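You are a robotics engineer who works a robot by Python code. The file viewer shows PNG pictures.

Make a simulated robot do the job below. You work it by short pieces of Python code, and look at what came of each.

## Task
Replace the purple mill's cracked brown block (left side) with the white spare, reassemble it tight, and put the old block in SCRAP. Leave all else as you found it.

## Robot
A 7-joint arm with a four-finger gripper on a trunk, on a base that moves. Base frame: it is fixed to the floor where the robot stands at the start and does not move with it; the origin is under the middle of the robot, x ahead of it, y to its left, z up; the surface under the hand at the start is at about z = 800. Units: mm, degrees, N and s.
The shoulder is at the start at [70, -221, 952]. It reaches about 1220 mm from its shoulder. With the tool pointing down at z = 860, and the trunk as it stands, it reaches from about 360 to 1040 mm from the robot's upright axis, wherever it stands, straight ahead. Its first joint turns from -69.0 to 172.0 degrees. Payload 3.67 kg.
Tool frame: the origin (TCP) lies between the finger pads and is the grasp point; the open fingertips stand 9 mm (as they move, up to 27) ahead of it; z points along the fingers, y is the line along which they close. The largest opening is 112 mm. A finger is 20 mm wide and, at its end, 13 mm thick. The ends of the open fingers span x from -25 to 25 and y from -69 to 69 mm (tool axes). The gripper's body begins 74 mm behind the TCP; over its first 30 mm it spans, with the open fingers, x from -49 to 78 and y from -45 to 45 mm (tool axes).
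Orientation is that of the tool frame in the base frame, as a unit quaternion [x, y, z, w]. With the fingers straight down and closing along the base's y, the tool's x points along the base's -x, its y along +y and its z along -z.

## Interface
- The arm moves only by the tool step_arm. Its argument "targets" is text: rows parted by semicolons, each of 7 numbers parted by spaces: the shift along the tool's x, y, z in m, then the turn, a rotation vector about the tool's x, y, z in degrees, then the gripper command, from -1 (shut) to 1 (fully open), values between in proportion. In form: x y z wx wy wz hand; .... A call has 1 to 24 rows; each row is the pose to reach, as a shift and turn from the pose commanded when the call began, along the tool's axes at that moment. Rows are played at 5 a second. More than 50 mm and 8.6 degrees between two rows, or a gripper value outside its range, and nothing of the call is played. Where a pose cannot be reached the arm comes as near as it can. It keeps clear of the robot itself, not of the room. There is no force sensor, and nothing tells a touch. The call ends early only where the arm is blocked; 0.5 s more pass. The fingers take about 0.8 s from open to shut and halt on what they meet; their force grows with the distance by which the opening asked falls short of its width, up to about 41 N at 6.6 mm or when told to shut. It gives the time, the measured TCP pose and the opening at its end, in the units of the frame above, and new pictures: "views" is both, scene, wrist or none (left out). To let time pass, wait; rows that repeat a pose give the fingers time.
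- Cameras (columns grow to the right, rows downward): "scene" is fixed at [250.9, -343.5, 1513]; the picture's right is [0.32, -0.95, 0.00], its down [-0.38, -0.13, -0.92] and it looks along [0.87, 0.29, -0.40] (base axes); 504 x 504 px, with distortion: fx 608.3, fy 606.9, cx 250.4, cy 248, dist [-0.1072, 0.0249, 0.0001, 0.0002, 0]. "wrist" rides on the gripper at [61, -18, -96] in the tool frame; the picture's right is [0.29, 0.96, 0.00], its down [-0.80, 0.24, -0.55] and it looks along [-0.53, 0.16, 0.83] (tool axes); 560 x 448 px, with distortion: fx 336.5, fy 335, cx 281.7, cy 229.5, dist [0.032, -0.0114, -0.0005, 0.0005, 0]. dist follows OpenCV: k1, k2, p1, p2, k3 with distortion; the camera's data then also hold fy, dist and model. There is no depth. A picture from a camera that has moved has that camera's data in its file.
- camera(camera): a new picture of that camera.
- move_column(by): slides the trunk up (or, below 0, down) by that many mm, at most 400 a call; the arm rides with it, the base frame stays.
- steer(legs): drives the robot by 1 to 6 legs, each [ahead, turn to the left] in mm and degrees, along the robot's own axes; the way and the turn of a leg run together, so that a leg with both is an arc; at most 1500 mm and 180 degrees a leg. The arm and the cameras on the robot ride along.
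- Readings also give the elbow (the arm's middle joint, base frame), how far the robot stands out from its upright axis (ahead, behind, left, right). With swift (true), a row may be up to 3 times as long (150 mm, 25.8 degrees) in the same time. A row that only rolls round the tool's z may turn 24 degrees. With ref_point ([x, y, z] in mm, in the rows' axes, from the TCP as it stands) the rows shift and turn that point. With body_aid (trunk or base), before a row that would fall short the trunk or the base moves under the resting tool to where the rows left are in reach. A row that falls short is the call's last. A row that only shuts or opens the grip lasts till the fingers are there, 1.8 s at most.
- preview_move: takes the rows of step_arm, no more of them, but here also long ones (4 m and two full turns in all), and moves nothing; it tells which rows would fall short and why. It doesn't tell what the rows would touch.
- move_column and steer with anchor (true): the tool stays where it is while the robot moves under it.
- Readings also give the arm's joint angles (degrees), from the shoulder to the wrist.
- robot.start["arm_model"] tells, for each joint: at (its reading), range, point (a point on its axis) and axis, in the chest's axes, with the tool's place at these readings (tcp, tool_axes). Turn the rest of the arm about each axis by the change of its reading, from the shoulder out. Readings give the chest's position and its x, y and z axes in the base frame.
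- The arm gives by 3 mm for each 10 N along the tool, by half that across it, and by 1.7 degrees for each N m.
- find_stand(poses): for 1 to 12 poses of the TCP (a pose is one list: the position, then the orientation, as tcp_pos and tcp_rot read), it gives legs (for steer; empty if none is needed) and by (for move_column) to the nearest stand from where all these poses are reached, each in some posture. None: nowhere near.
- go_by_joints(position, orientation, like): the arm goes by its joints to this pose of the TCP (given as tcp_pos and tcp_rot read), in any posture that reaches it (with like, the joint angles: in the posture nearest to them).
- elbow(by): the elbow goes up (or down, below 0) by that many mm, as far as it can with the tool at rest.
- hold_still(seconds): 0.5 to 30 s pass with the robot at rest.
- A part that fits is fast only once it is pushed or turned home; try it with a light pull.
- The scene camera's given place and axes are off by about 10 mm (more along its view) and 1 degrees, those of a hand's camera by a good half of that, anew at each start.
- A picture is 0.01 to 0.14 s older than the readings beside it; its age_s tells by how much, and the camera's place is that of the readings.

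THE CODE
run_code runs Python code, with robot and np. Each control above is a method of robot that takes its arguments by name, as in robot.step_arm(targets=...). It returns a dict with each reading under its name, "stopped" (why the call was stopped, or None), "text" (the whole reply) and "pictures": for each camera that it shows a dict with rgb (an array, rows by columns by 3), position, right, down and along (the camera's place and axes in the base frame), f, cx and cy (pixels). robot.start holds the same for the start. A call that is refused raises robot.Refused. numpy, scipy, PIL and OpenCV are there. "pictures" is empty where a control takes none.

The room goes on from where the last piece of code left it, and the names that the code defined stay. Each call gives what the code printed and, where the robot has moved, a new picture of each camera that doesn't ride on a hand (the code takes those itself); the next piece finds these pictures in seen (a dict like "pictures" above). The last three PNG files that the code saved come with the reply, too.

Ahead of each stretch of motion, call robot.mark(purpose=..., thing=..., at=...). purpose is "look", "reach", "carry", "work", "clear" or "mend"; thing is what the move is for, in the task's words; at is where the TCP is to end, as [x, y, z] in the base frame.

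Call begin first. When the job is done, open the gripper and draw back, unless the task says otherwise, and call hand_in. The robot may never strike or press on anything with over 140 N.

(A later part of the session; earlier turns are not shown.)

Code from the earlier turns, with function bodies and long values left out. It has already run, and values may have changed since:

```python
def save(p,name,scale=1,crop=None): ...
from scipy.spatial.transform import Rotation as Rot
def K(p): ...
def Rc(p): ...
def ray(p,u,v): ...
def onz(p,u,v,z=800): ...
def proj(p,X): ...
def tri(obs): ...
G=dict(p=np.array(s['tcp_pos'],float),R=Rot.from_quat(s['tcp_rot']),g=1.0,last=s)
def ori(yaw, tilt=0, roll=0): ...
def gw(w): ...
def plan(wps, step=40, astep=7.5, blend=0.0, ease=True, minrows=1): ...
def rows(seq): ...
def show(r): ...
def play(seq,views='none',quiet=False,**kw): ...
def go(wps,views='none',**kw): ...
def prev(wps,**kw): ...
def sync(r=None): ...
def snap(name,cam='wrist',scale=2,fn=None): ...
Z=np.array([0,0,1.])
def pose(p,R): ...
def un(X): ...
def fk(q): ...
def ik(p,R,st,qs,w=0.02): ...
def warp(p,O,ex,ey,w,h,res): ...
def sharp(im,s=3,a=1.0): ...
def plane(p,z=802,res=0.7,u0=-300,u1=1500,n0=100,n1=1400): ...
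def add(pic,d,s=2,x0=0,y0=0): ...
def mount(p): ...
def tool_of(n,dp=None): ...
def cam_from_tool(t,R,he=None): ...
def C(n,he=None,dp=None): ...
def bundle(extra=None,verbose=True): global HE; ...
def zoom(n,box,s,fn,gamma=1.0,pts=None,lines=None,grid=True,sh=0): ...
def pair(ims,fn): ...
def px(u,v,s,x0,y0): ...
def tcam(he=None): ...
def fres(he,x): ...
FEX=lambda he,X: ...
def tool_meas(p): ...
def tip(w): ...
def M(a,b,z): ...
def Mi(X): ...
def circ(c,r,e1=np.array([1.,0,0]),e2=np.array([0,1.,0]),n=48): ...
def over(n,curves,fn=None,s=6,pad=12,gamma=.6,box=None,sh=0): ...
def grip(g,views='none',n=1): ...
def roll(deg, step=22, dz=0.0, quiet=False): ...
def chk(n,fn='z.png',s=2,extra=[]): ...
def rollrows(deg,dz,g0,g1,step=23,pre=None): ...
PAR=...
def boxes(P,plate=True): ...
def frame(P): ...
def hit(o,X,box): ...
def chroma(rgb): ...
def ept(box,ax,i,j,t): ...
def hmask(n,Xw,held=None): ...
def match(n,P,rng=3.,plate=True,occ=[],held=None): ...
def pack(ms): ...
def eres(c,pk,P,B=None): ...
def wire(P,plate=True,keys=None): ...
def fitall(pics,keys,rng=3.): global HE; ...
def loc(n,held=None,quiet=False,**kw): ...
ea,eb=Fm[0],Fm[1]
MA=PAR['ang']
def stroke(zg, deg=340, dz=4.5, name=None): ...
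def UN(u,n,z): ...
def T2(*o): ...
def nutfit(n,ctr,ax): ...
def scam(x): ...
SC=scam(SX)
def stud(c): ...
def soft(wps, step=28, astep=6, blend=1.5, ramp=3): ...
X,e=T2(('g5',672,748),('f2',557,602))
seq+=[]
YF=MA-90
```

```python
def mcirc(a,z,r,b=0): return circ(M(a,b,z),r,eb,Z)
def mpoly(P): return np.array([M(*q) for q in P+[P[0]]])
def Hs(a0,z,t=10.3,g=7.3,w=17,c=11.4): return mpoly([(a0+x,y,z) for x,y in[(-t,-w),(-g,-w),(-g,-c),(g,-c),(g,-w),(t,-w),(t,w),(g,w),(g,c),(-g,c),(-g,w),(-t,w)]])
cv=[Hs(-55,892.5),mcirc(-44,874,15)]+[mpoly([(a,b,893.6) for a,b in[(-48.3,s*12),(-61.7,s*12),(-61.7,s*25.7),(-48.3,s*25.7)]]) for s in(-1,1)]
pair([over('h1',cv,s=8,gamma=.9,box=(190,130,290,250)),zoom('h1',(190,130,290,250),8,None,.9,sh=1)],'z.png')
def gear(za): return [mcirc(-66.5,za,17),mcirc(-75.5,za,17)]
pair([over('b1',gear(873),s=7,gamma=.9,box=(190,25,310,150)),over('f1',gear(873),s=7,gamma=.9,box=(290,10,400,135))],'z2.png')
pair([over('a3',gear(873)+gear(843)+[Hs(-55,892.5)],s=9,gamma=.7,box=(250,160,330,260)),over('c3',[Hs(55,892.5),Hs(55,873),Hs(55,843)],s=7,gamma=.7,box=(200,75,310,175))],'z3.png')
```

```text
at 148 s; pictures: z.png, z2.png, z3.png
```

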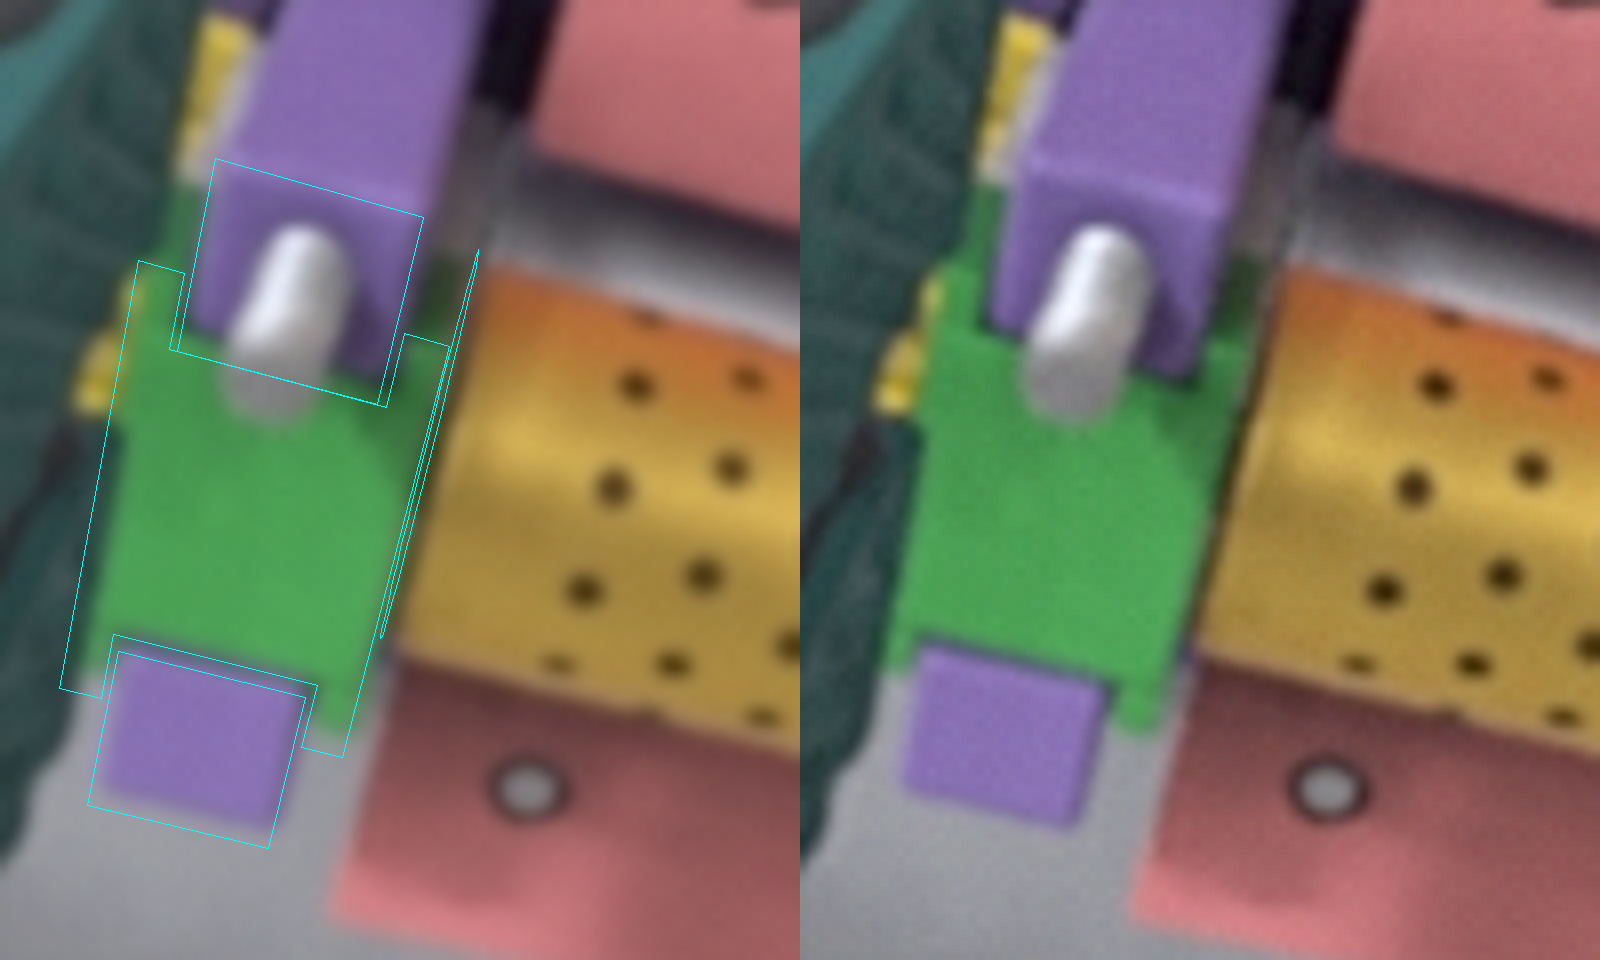

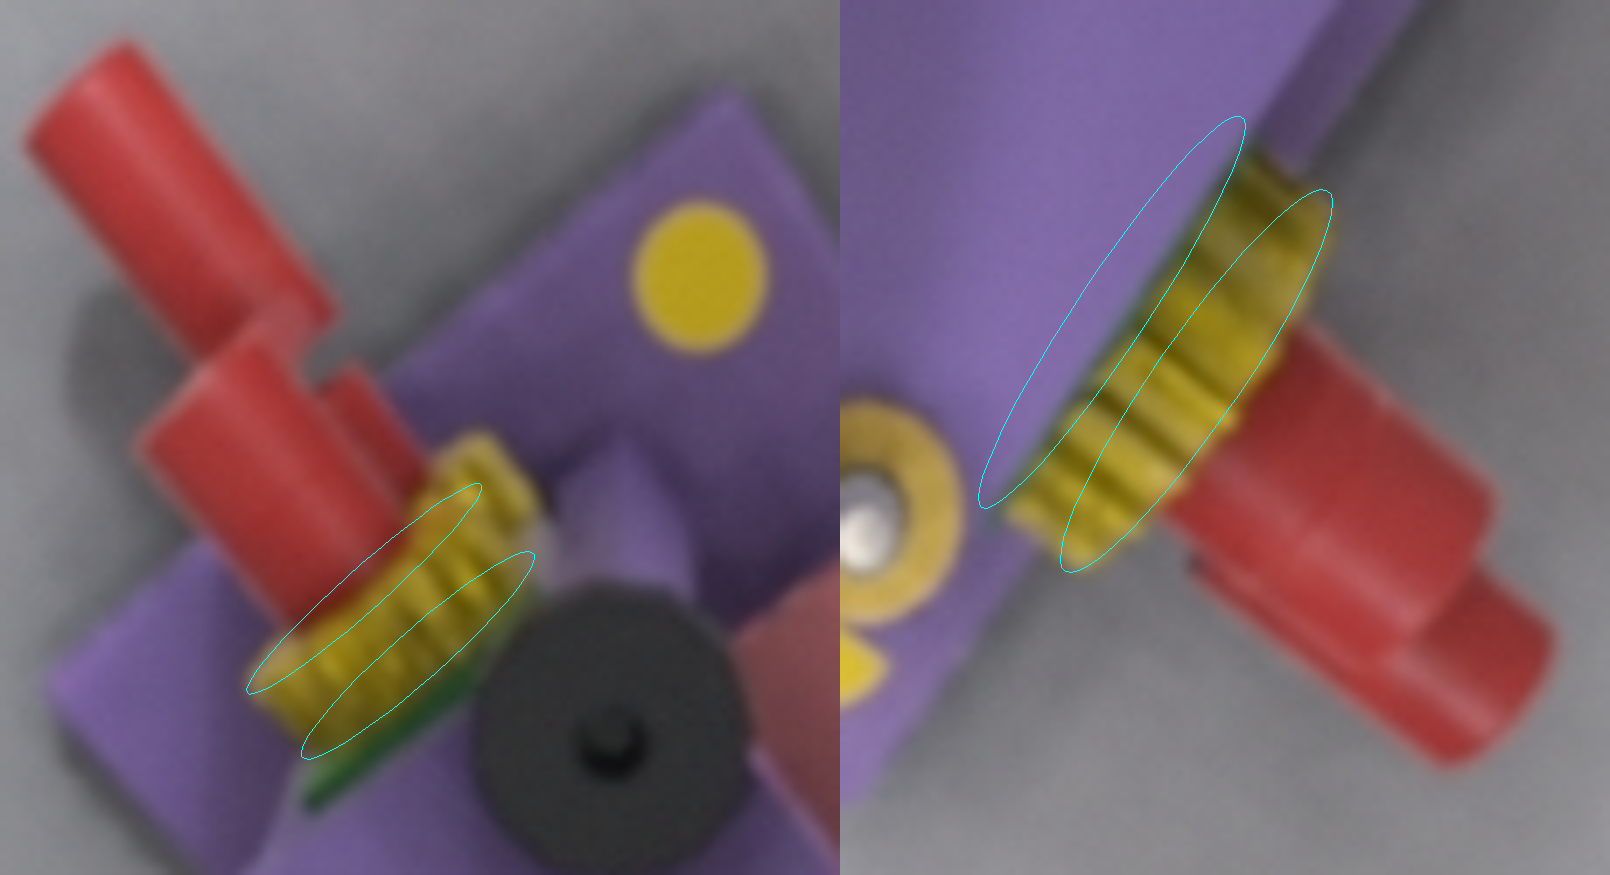

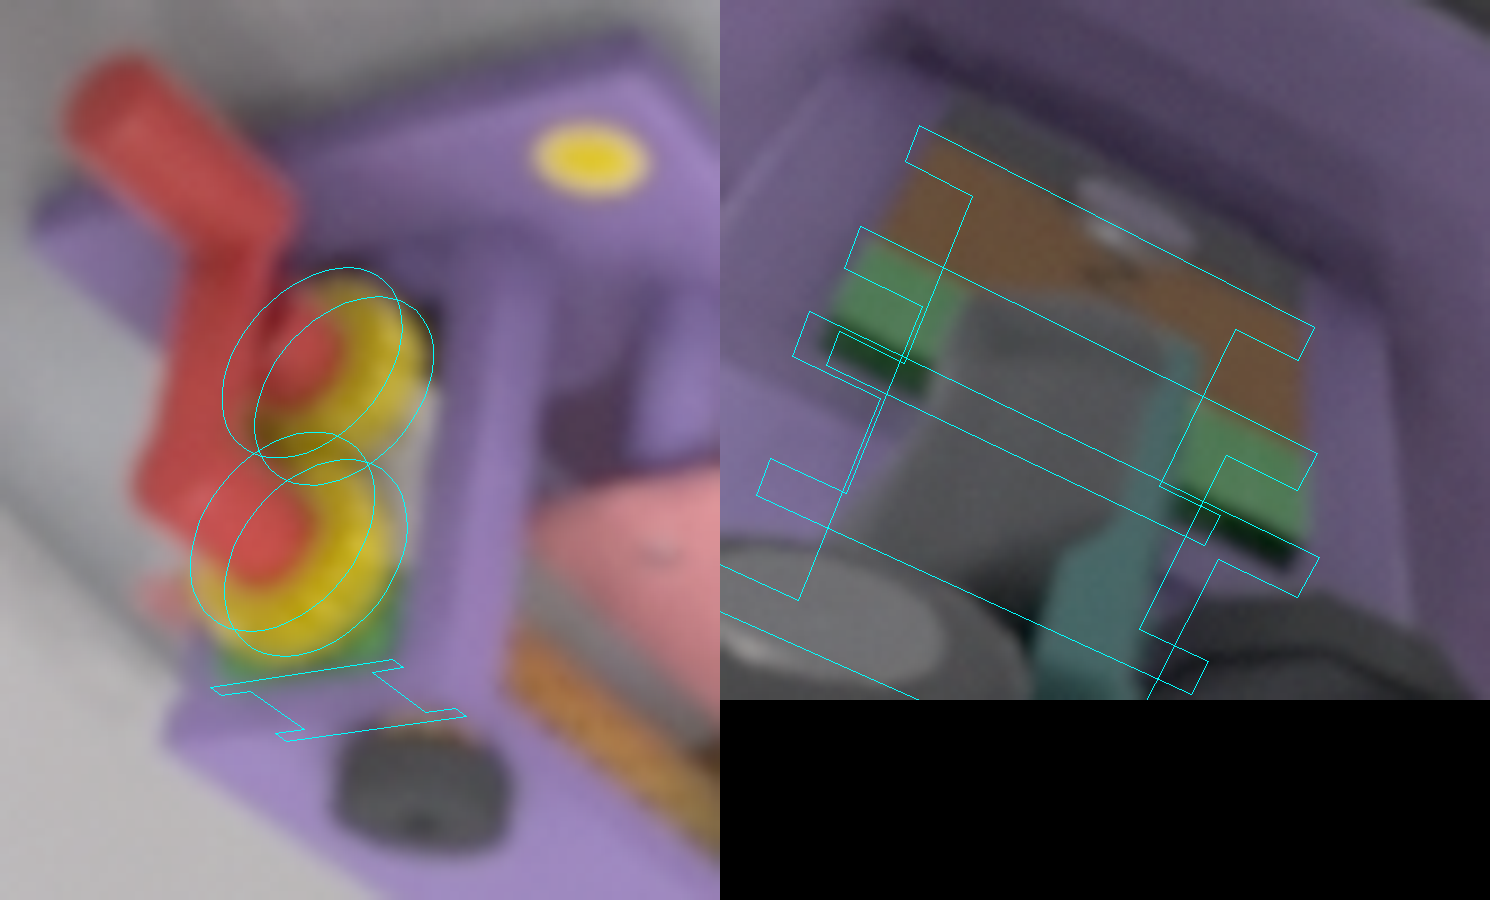

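```python
go([(M(-55,0.5,930),ori(YF),gw(32))],step=25);snap('h2',scale=0);loc('h2')
def posts(a0): return [mpoly([(a0+a,b,893.6) for a,b in[(-6,s*13.2),(6,s*13.2),(6,s*25.3),(-6,s*25.3)]]) for s in(-1,1)]
cv=[Hs(-55,892.5,9.6,6.6,16,12.6),mcirc(-44,873.5,15)]+posts(-55)+gear(873.5)
pair([over('h2',cv,s=6,gamma=.9,box=(215,115,345,265)),zoom('h2',(215,115,345,265),6,None,.9,sh=1)],'z.png')
pair([over('g2',cv,s=6,gamma=.9,box=(280,0,420,90)),over('g4',cv,s=6,gamma=.9,box=(280,0,420,90))],'z2.png')
```

```text
t 148.9 tcp [1581.9, 192.0, 930.8] cmd [1583.4  192.7  930. ] dR [ 0.1  0.2 -0.3] w 32.0 stop None
   q [120.9, 3.7, -40.4, 69.7, 36.5, -63.0, 15.8] elb [1142.7, 244.4, 1345.9]
h2 pts 161 med 0.12 tcp [1582.9  192.1  930.4] mill [-55.8   0.3 930.4] err [-0.5 -0.6  0.4] rot [-0.1  0.2  0.1] sd [0.2 0.1 0.2]
at 149 s; pictures: scene, z.png, z2.png
```

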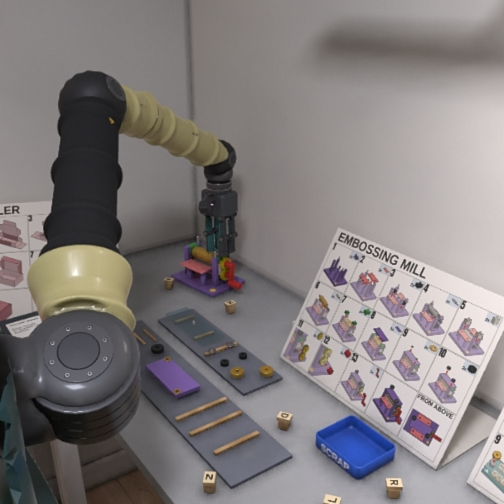

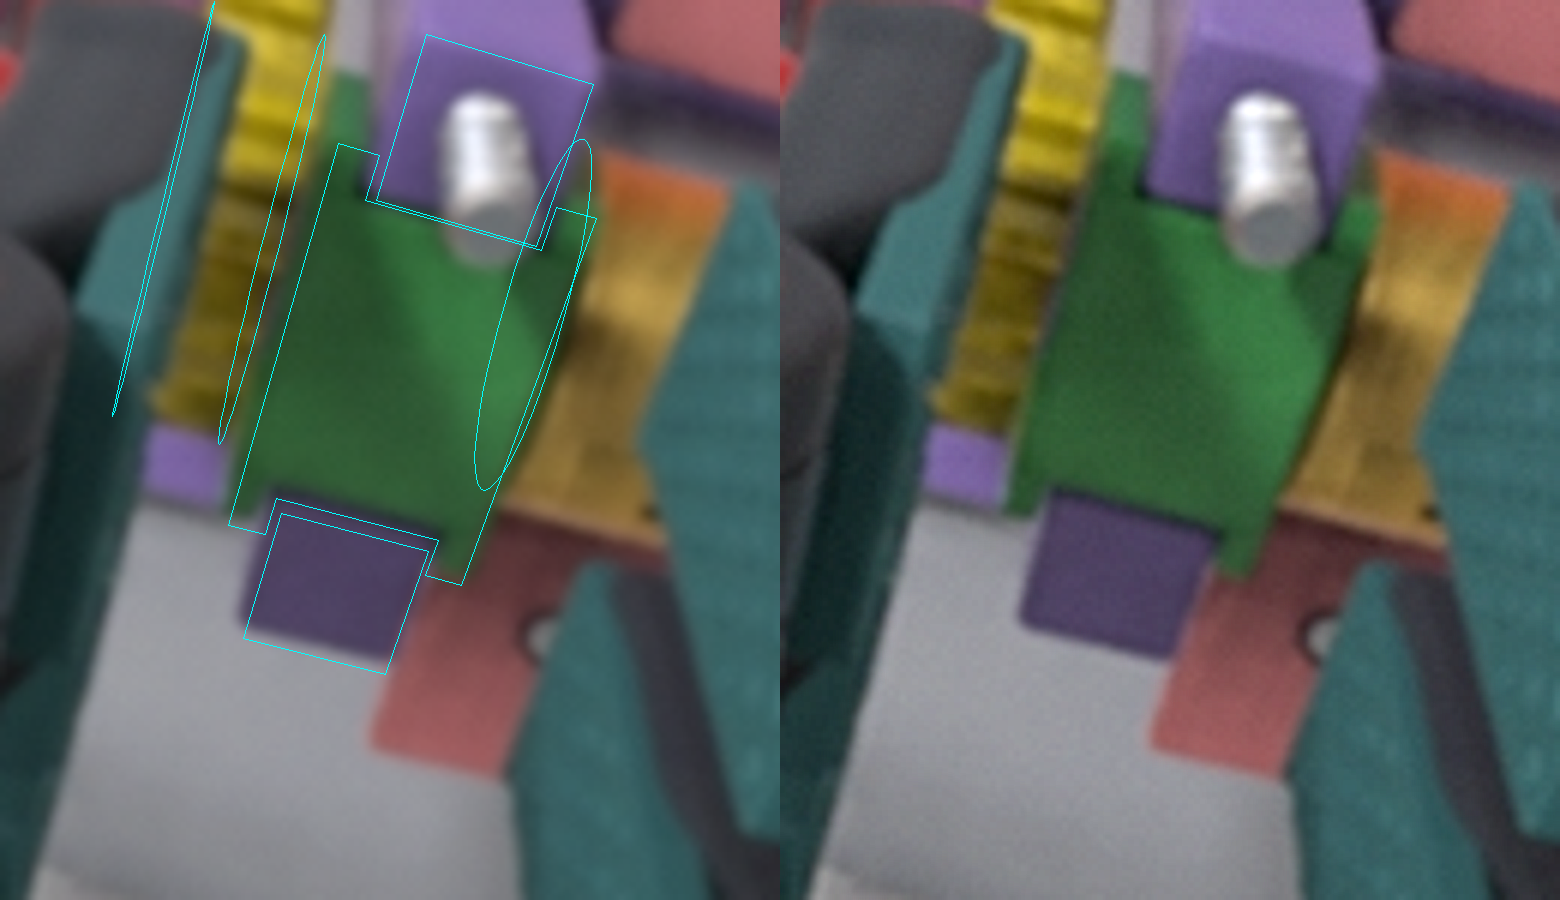

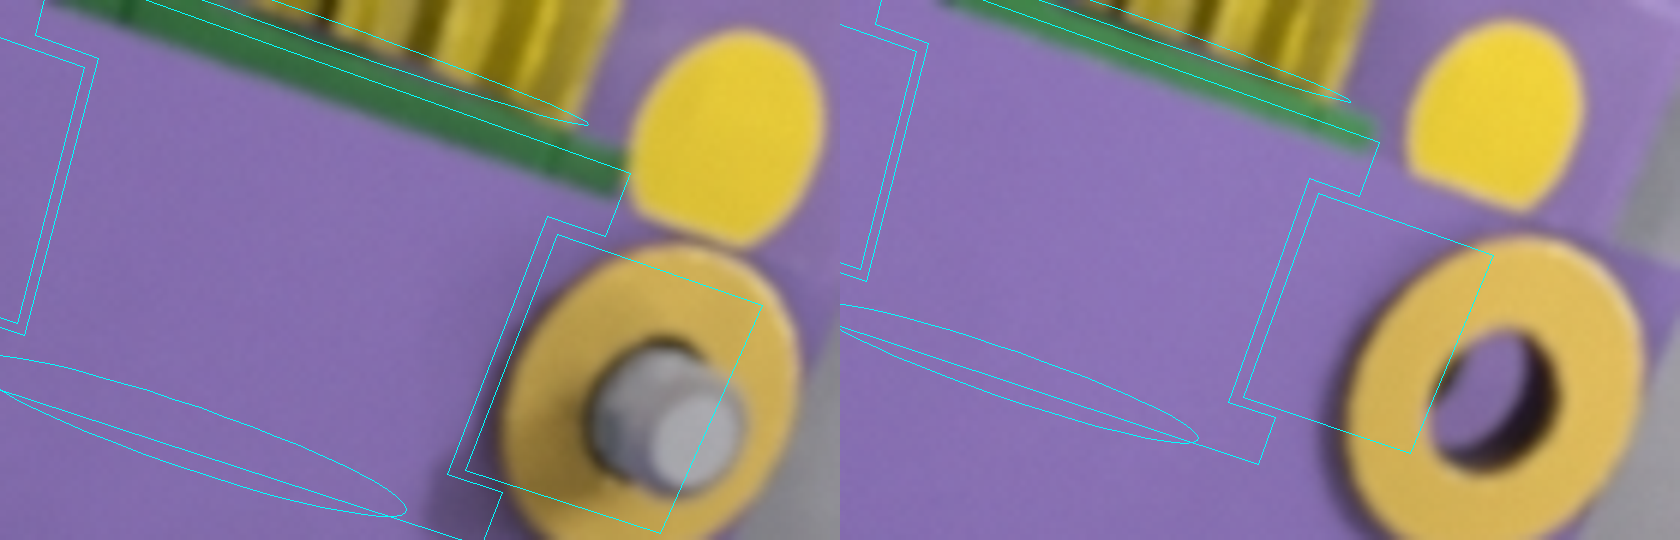

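```python
PAR.update(Lz0=891.9,Pa0=49.2,Pa1=61.4,Pb0=13.1,Pb1=25.2)
go([(M(-54.8,0.2,915.3),ori(YF),gw(26))],step=10);snap('h3',scale=0);loc('h3')
grip(-1);snap('h4',scale=0);loc('h4');GR_GRIP=dict(p=G['p'].copy(),R=G['R'])
BB=(215,115,345,265)
pair([zoom(n,BB,6,None,.8) for n in('h3','h4')],'z.png')
```

```text
t 150.0 tcp [1583.3, 191.9, 917.4] cmd [1583.3  193.   915.3] dR [-0.1  0.1 -0.2] w 26.3 stop None
   q [119.8, 3.6, -40.6, 69.9, 37.8, -62.2, 15.1] elb [1149.0, 249.2, 1340.9]
h3 pts 151 med 0.08 tcp [1583.   192.1  917.1] mill [-55.7   0.4 917.1] err [-0.3 -0.9  1.8] rot [0.1 0.  0.1] sd [0.1 0.1 0.2]
t 150.5 tcp [1583.4, 192.4, 917.3] cmd [1583.3  193.   915.3] dR [-0.1  0.  -0.2] w 21.1 stop None
   q [119.8, 3.5, -40.6, 69.9, 37.9, -62.1, 15.1] elb [1145.2, 249.3, 1336.1]
h4 pts 146 med 0.09 tcp [1583.2  192.7  917. ] mill [-55.1   0.3 917. ] err [-0.1 -0.3  1.7] rot [ 0.1 -0.   0.1] sd [0.1 0.1 0.2]
at 151 s; pictures: scene, z.png
```

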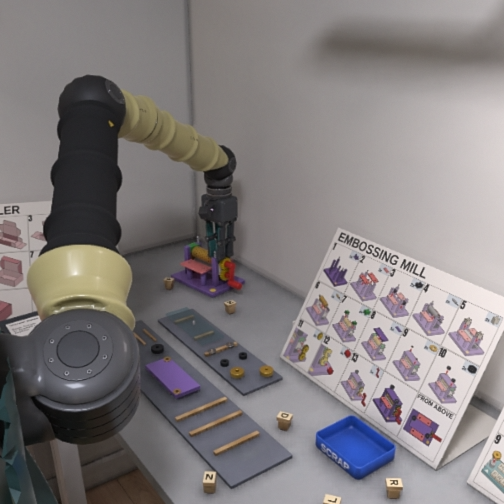

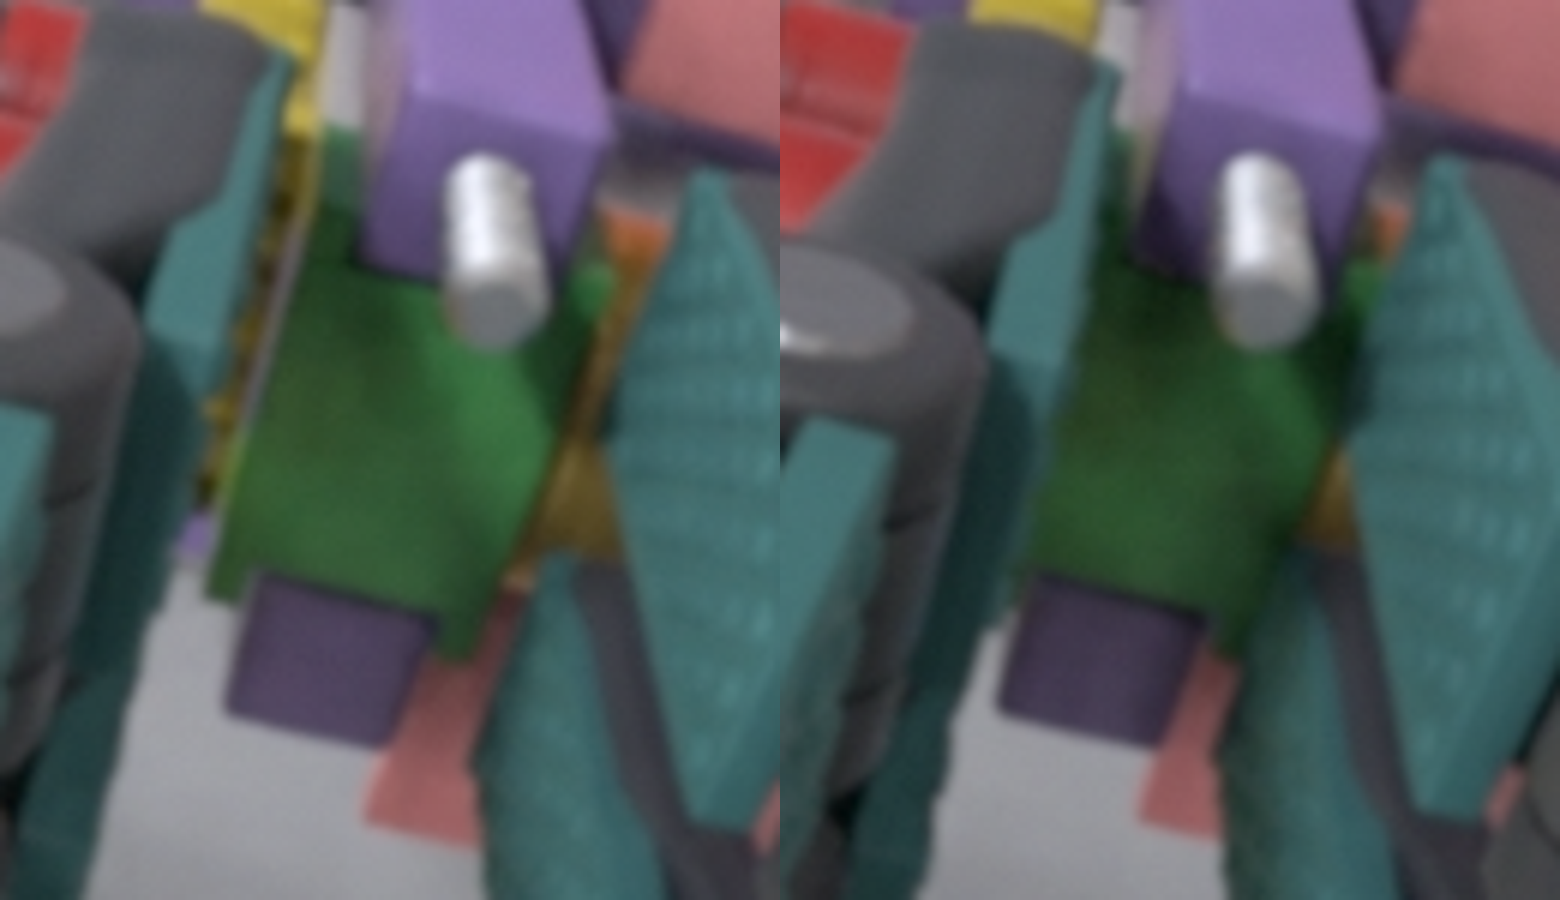

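```python
robot.mark(purpose='carry',thing="the right green block",at=[float(x) for x in M(-25,-95,845)])
go([(G['p']+14*Z,)],step=4);snap('h5',scale=0);HB=((-18,-12,20),(18,12,48));loc('h5',held=HB)
pair([zoom(n,BB,6,None,.8) for n in('h4','h5')],'z.png')
```

```text
t 152.0 tcp [1583.3, 193.0, 929.7] cmd [1583.3  193.   929.3] dR [-0.1  0.1 -0.1] w 21.1 stop None
   q [120.5, 3.4, -40.8, 69.7, 37.4, -63.0, 15.5] elb [1145.5, 248.9, 1345.4]
h5 pts 157 med 0.14 tcp [1583.3  192.8  928.9] mill [-55.    0.3 928.9] err [ 0.1 -0.2 -0.4] rot [0.1 0.1 0.1] sd [0.2 0.2 0.2]
at 152 s; pictures: scene, z.png
```

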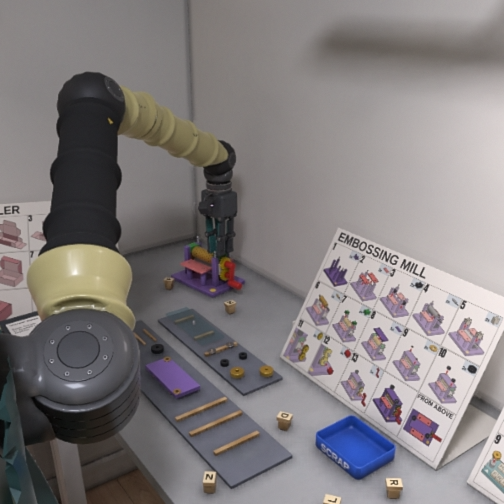

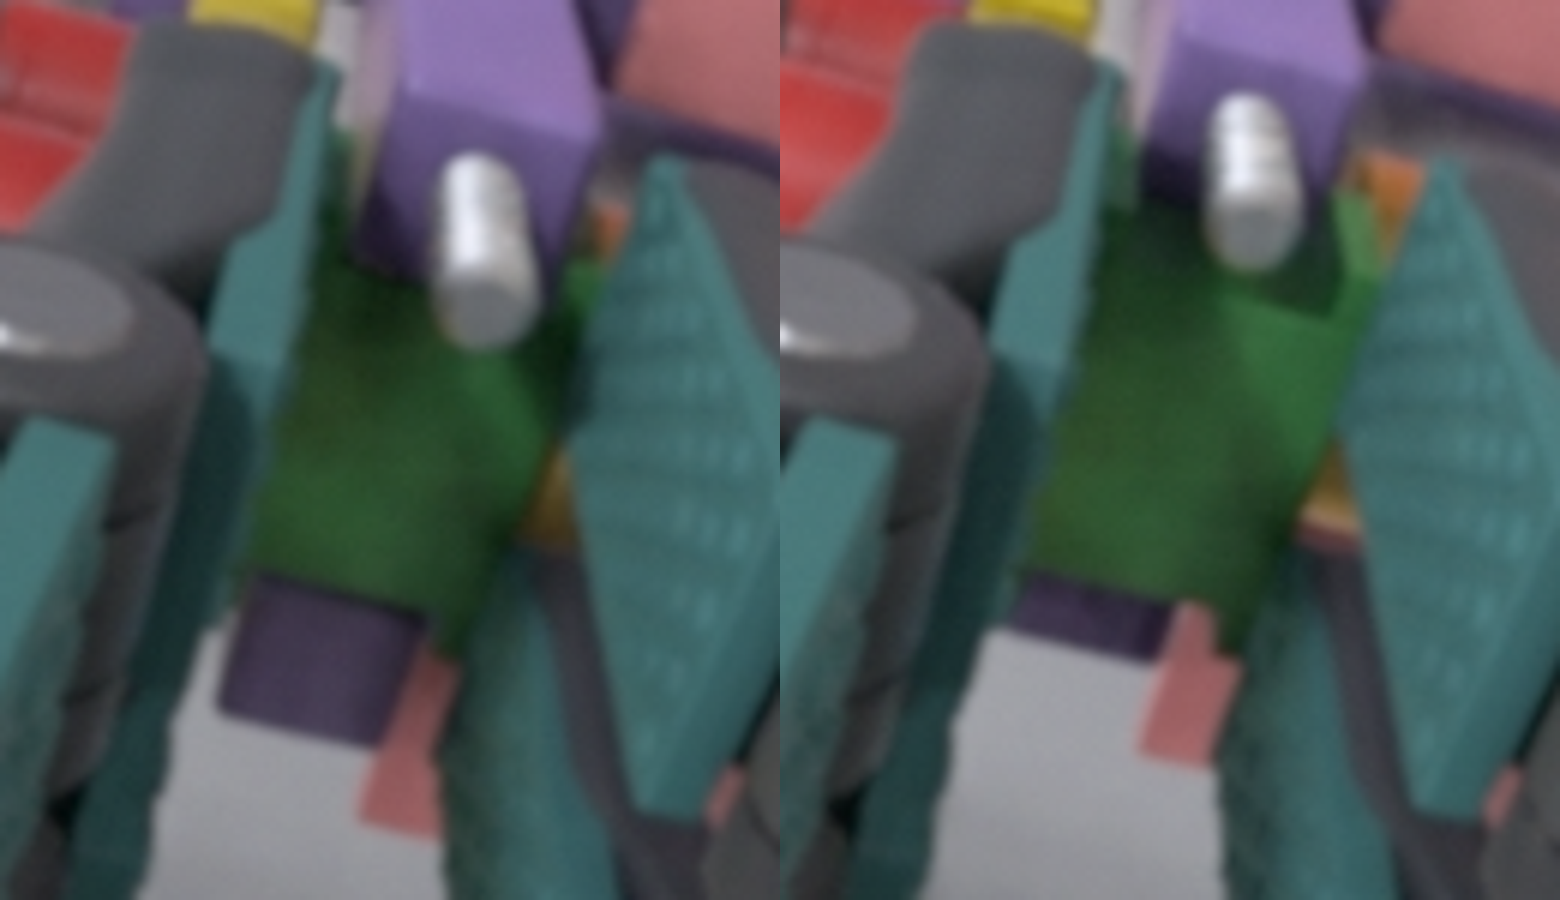

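```python
go([(M(-54.8,0.2,962),),(M(-45,-20,968),)],step=12,blend=.5);snap('h6',scale=0);loc('h6',held=HB)
zoom('h6',(130,60,460,330),3,'h6.png',.8)
play(soft([(M(-27,-140,945),),(M(-25,-148,865),)],step=35,blend=1,ramp=2));snap('h7')
```

```text
t 153.6 tcp [1569.3, 211.0, 968.1] cmd [1569.3  210.6  968. ] dR [-0.1  0.1 -0.2] w 21.1 stop None
   q [123.6, 1.2, -40.8, 71.4, 36.4, -64.7, 16.9] elb [1123.6, 257.3, 1371.7]
h6 pts 163 med 0.21 tcp [1568.8  211.8  967.7] mill [-44.2 -20.9 967.7] err [-0.5  1.1 -0.3] rot [0.1 0.  0.1] sd [0.3 0.3 0.3]
t 155.7 tcp [1463.1, 284.7, 864.8] cmd [1462.9  284.4  865. ] dR [-0.1  0.1 -0.2] w 21.1 stop None
   q [123.9, -7.8, -33.9, 88.3, 42.7, -51.0, 15.7] elb [1074.5, 324.2, 1366.7]
at 156 s; pictures: scene, h6.png, h7.png
```

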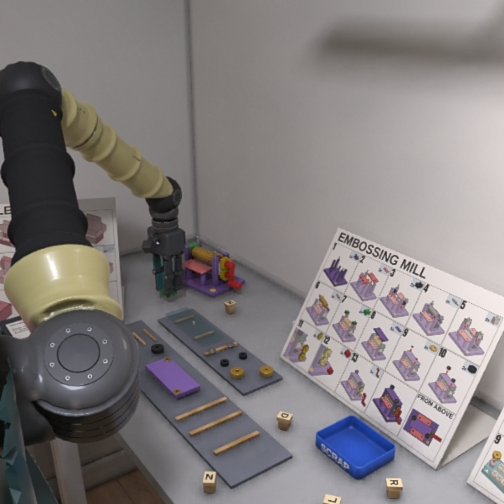

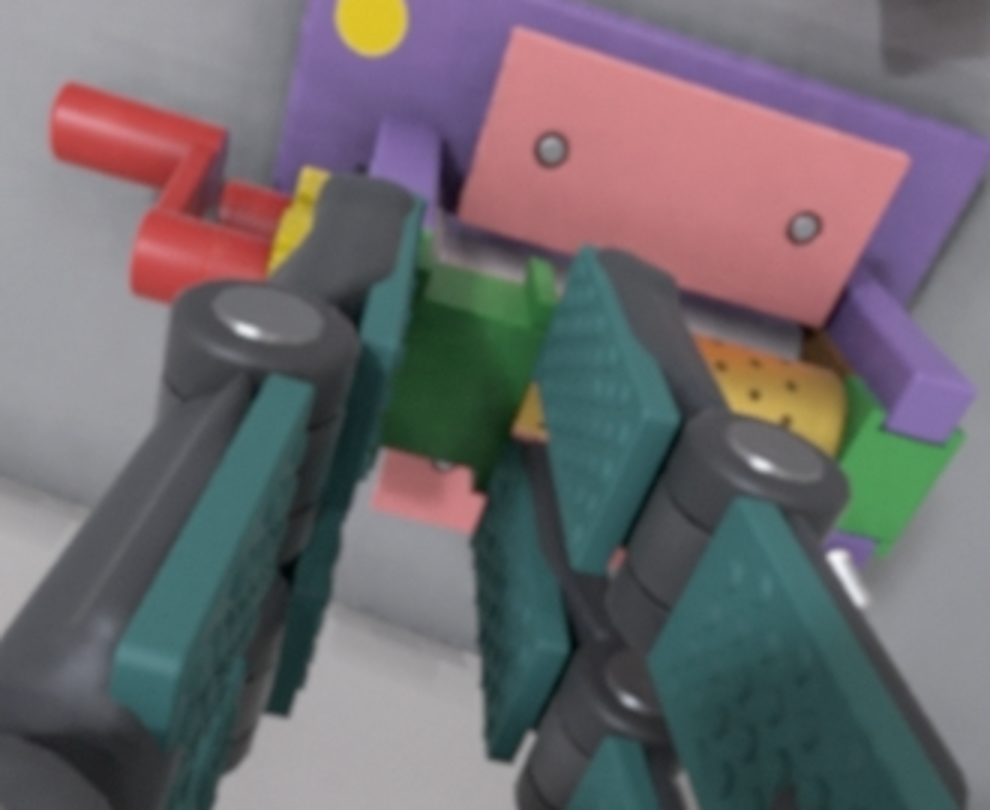

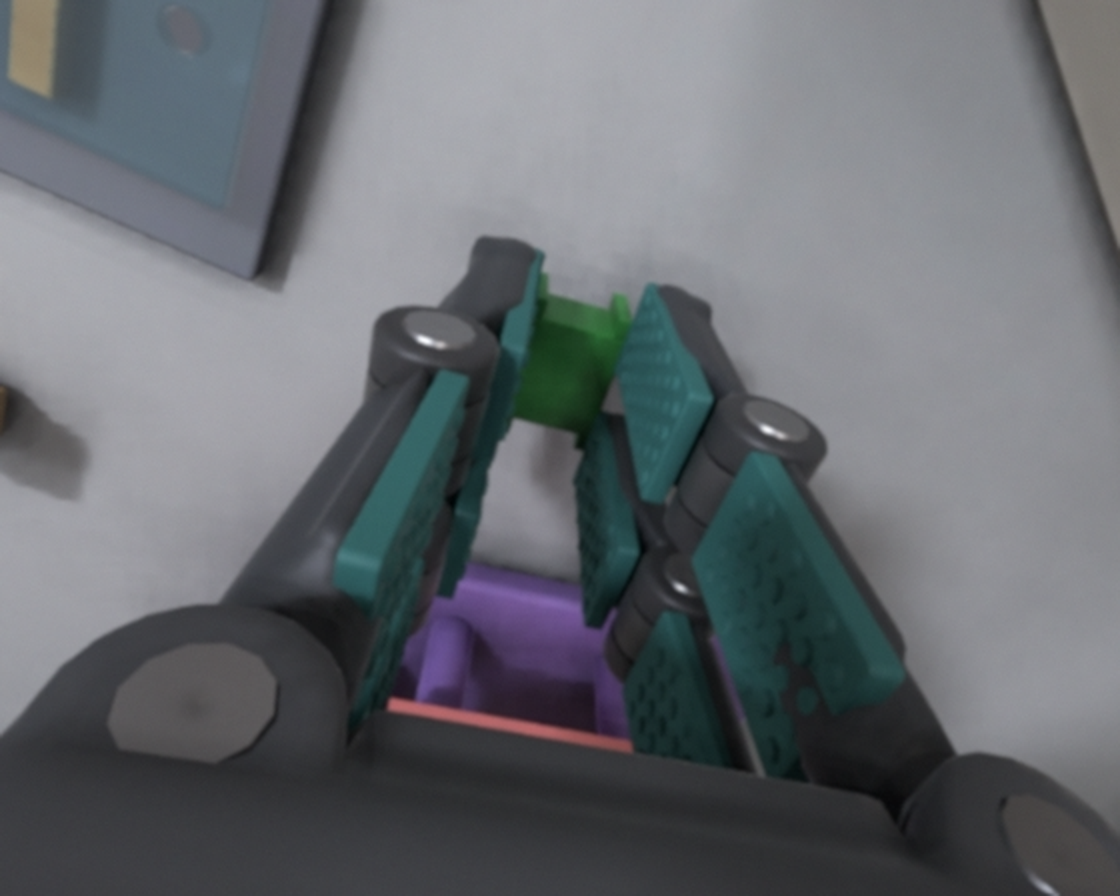

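```python
tc=tcam()
def Ht(x,y,z,t=10.5,g=7,w=16,c=12.3,rz=0):
    P=np.array([(yy,xx,0) for xx,yy in[(-t,-w),(-g,-w),(-g,-c),(g,-c),(g,-w),(t,-w),(t,w),(g,w),(g,c),(-g,c),(-g,w),(-t,w),(-t,-w)]],float)
    return Rot.from_euler('z',rz,degrees=True).apply(P)+[x,y,z]
def overt(n,curves,box=BB,s=6,gamma=.8,fn=None,sh=0): return zoom(n,box,s,fn,gamma,lines=[proj(tc,q) for q in curves],sh=sh)
pair([overt('h7',[Ht(0,0,25.3),Ht(0,0,43.5)],box=(240,125,330,235),s=8),zoom('h7',(240,125,330,235),8,None,.7,sh=1)],'z.png')
go([(M(-25,-148,843.3),)],step=10);snap('h8',scale=0)
robot.mark(purpose='clear',thing="the right green block",at=[float(x) for x in M(-25,-148,843)])
grip(gw(32));snap('h9',scale=0);GR_PARK=dict(p=G['p'].copy(),R=G['R']);print(tool_of('h8')[0],tool_of('h9')[0])
pair([zoom(n,BB,6,None,.8) for n in('h8','h9')],'z2.png')
```

```text
t 156.9 tcp [1462.0, 284.8, 843.7] cmd [1462.9  284.4  843.3] dR [-0.1  0.1 -0.1] w 21.1 stop None
   q [122.4, -7.7, -33.8, 88.4, 44.1, -49.8, 14.8] elb [1077.3, 332.4, 1353.4]
t 157.4 tcp [1462.4, 284.5, 843.2] cmd [1462.9  284.4  843.3] dR [-0.1  0.1 -0.1] w 32.1 stop None
   q [122.4, -7.7, -33.8, 88.3, 44.1, -49.8, 14.9] elb [1077.3, 332.4, 1353.4]
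[1461.6  285.3  843.3] [1462.   285.   842.8]
at 157 s; pictures: scene, z.png, z2.png
```

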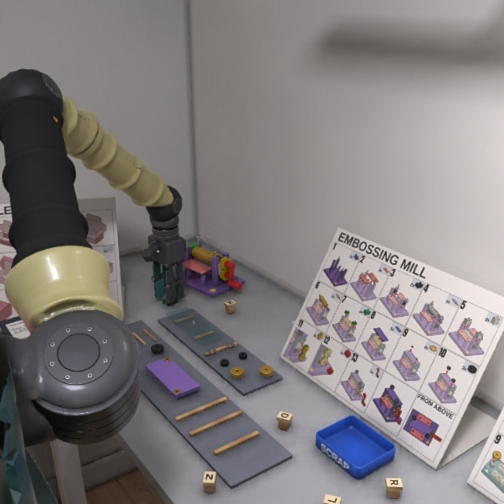

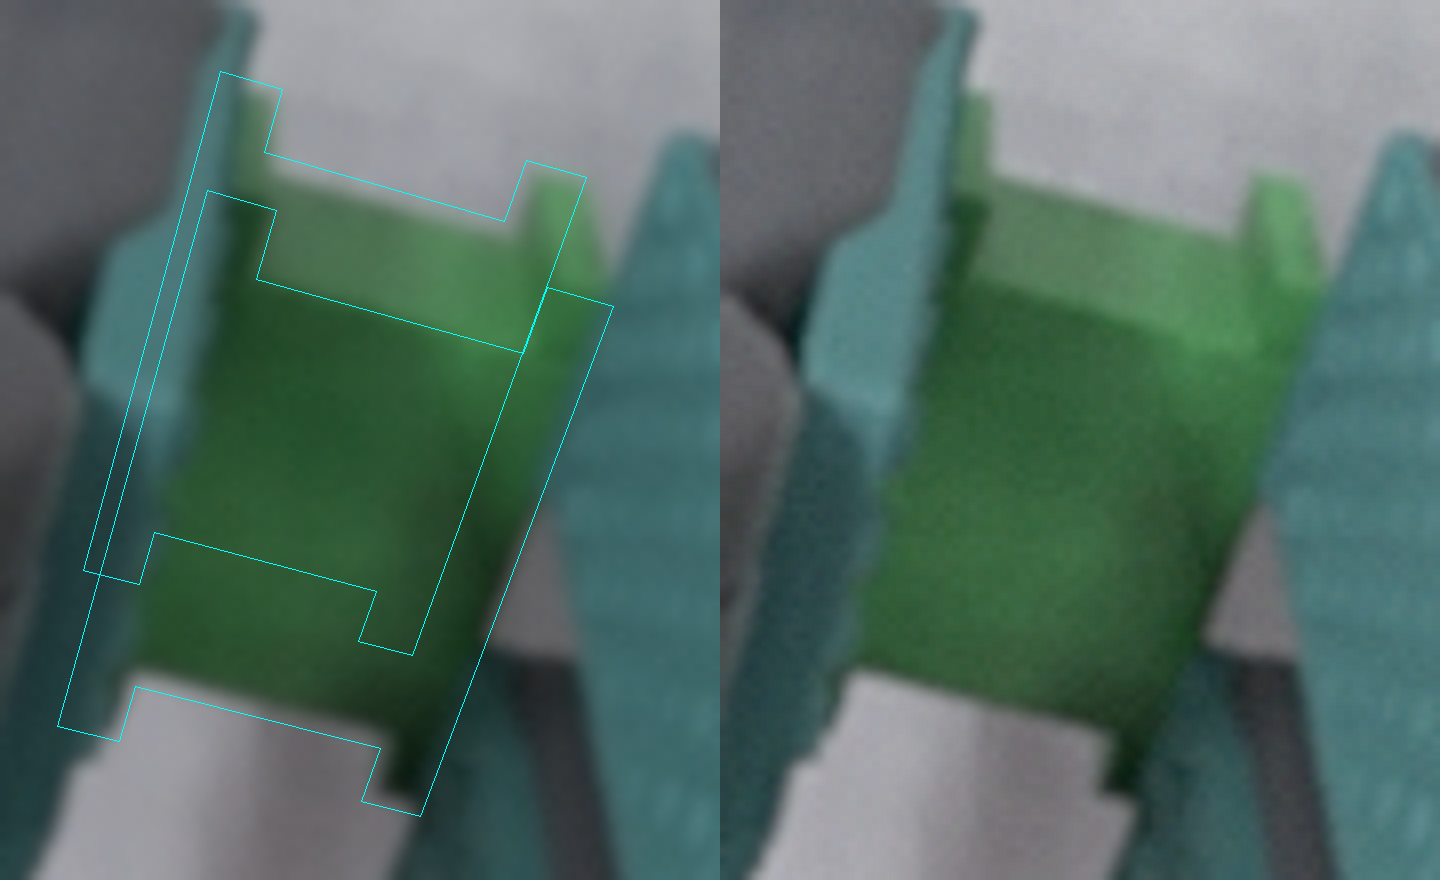

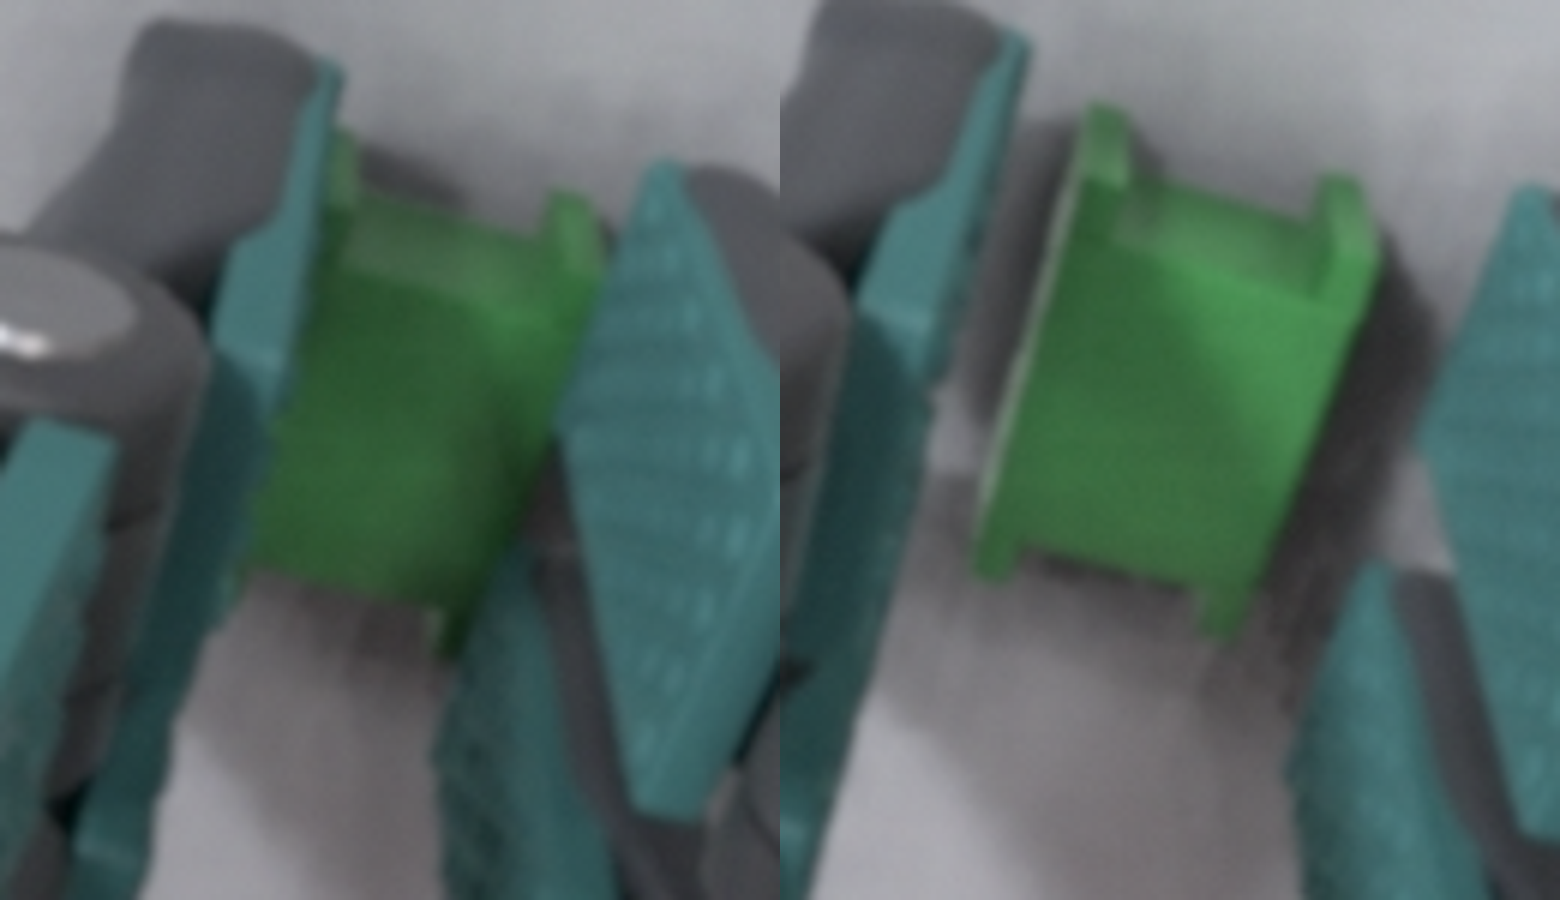

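```python
robot.mark(purpose='reach',thing="the left green block",at=[float(x) for x in M(55,0,916)])
go([(M(-24,-146,885),),(M(10,-85,945),),(M(52,-6,950),),(M(55.3,0.4,934),)],step=35,blend=.8);snap('i1',scale=0);loc('i1')
def posts(a0): return [mpoly([(a0+a,b,891.9) for a,b in[(-6,s*13.1),(6,s*13.1),(6,s*25.2),(-6,s*25.2)]]) for s in(-1,1)]
cv=[Hs(55.3,891.3,10.2,6.8,15.5,12),mcirc(44,874,14.5)]+posts(55.3)
pair([over('i1',cv,s=6,gamma=.9,box=BB),zoom('i1',BB,6,None,.9,sh=1)],'z.png')
zoom('i1',(0,0,560,448),2,'i1.png',.8)
```

```text
t 159.5 tcp [1630.2, 292.1, 933.2] cmd [1631.4  292.   934. ] dR [ 0.1  0.2 -0.1] w 32.1 stop None
   q [113.3, 3.4, -39.4, 51.7, 36.7, -71.2, 26.3] elb [1166.8, 264.7, 1284.6]
i1 pts 87 med 0.19 tcp [1630.3  291.4  933.1] mill [ 54.2  -0.3 933.1] err [-1.1 -0.7 -0.9] rot [ 0.2  0.2 -0.1] sd [0.2 0.2 0.2]
at 159 s; pictures: scene, z.png, i1.png
```

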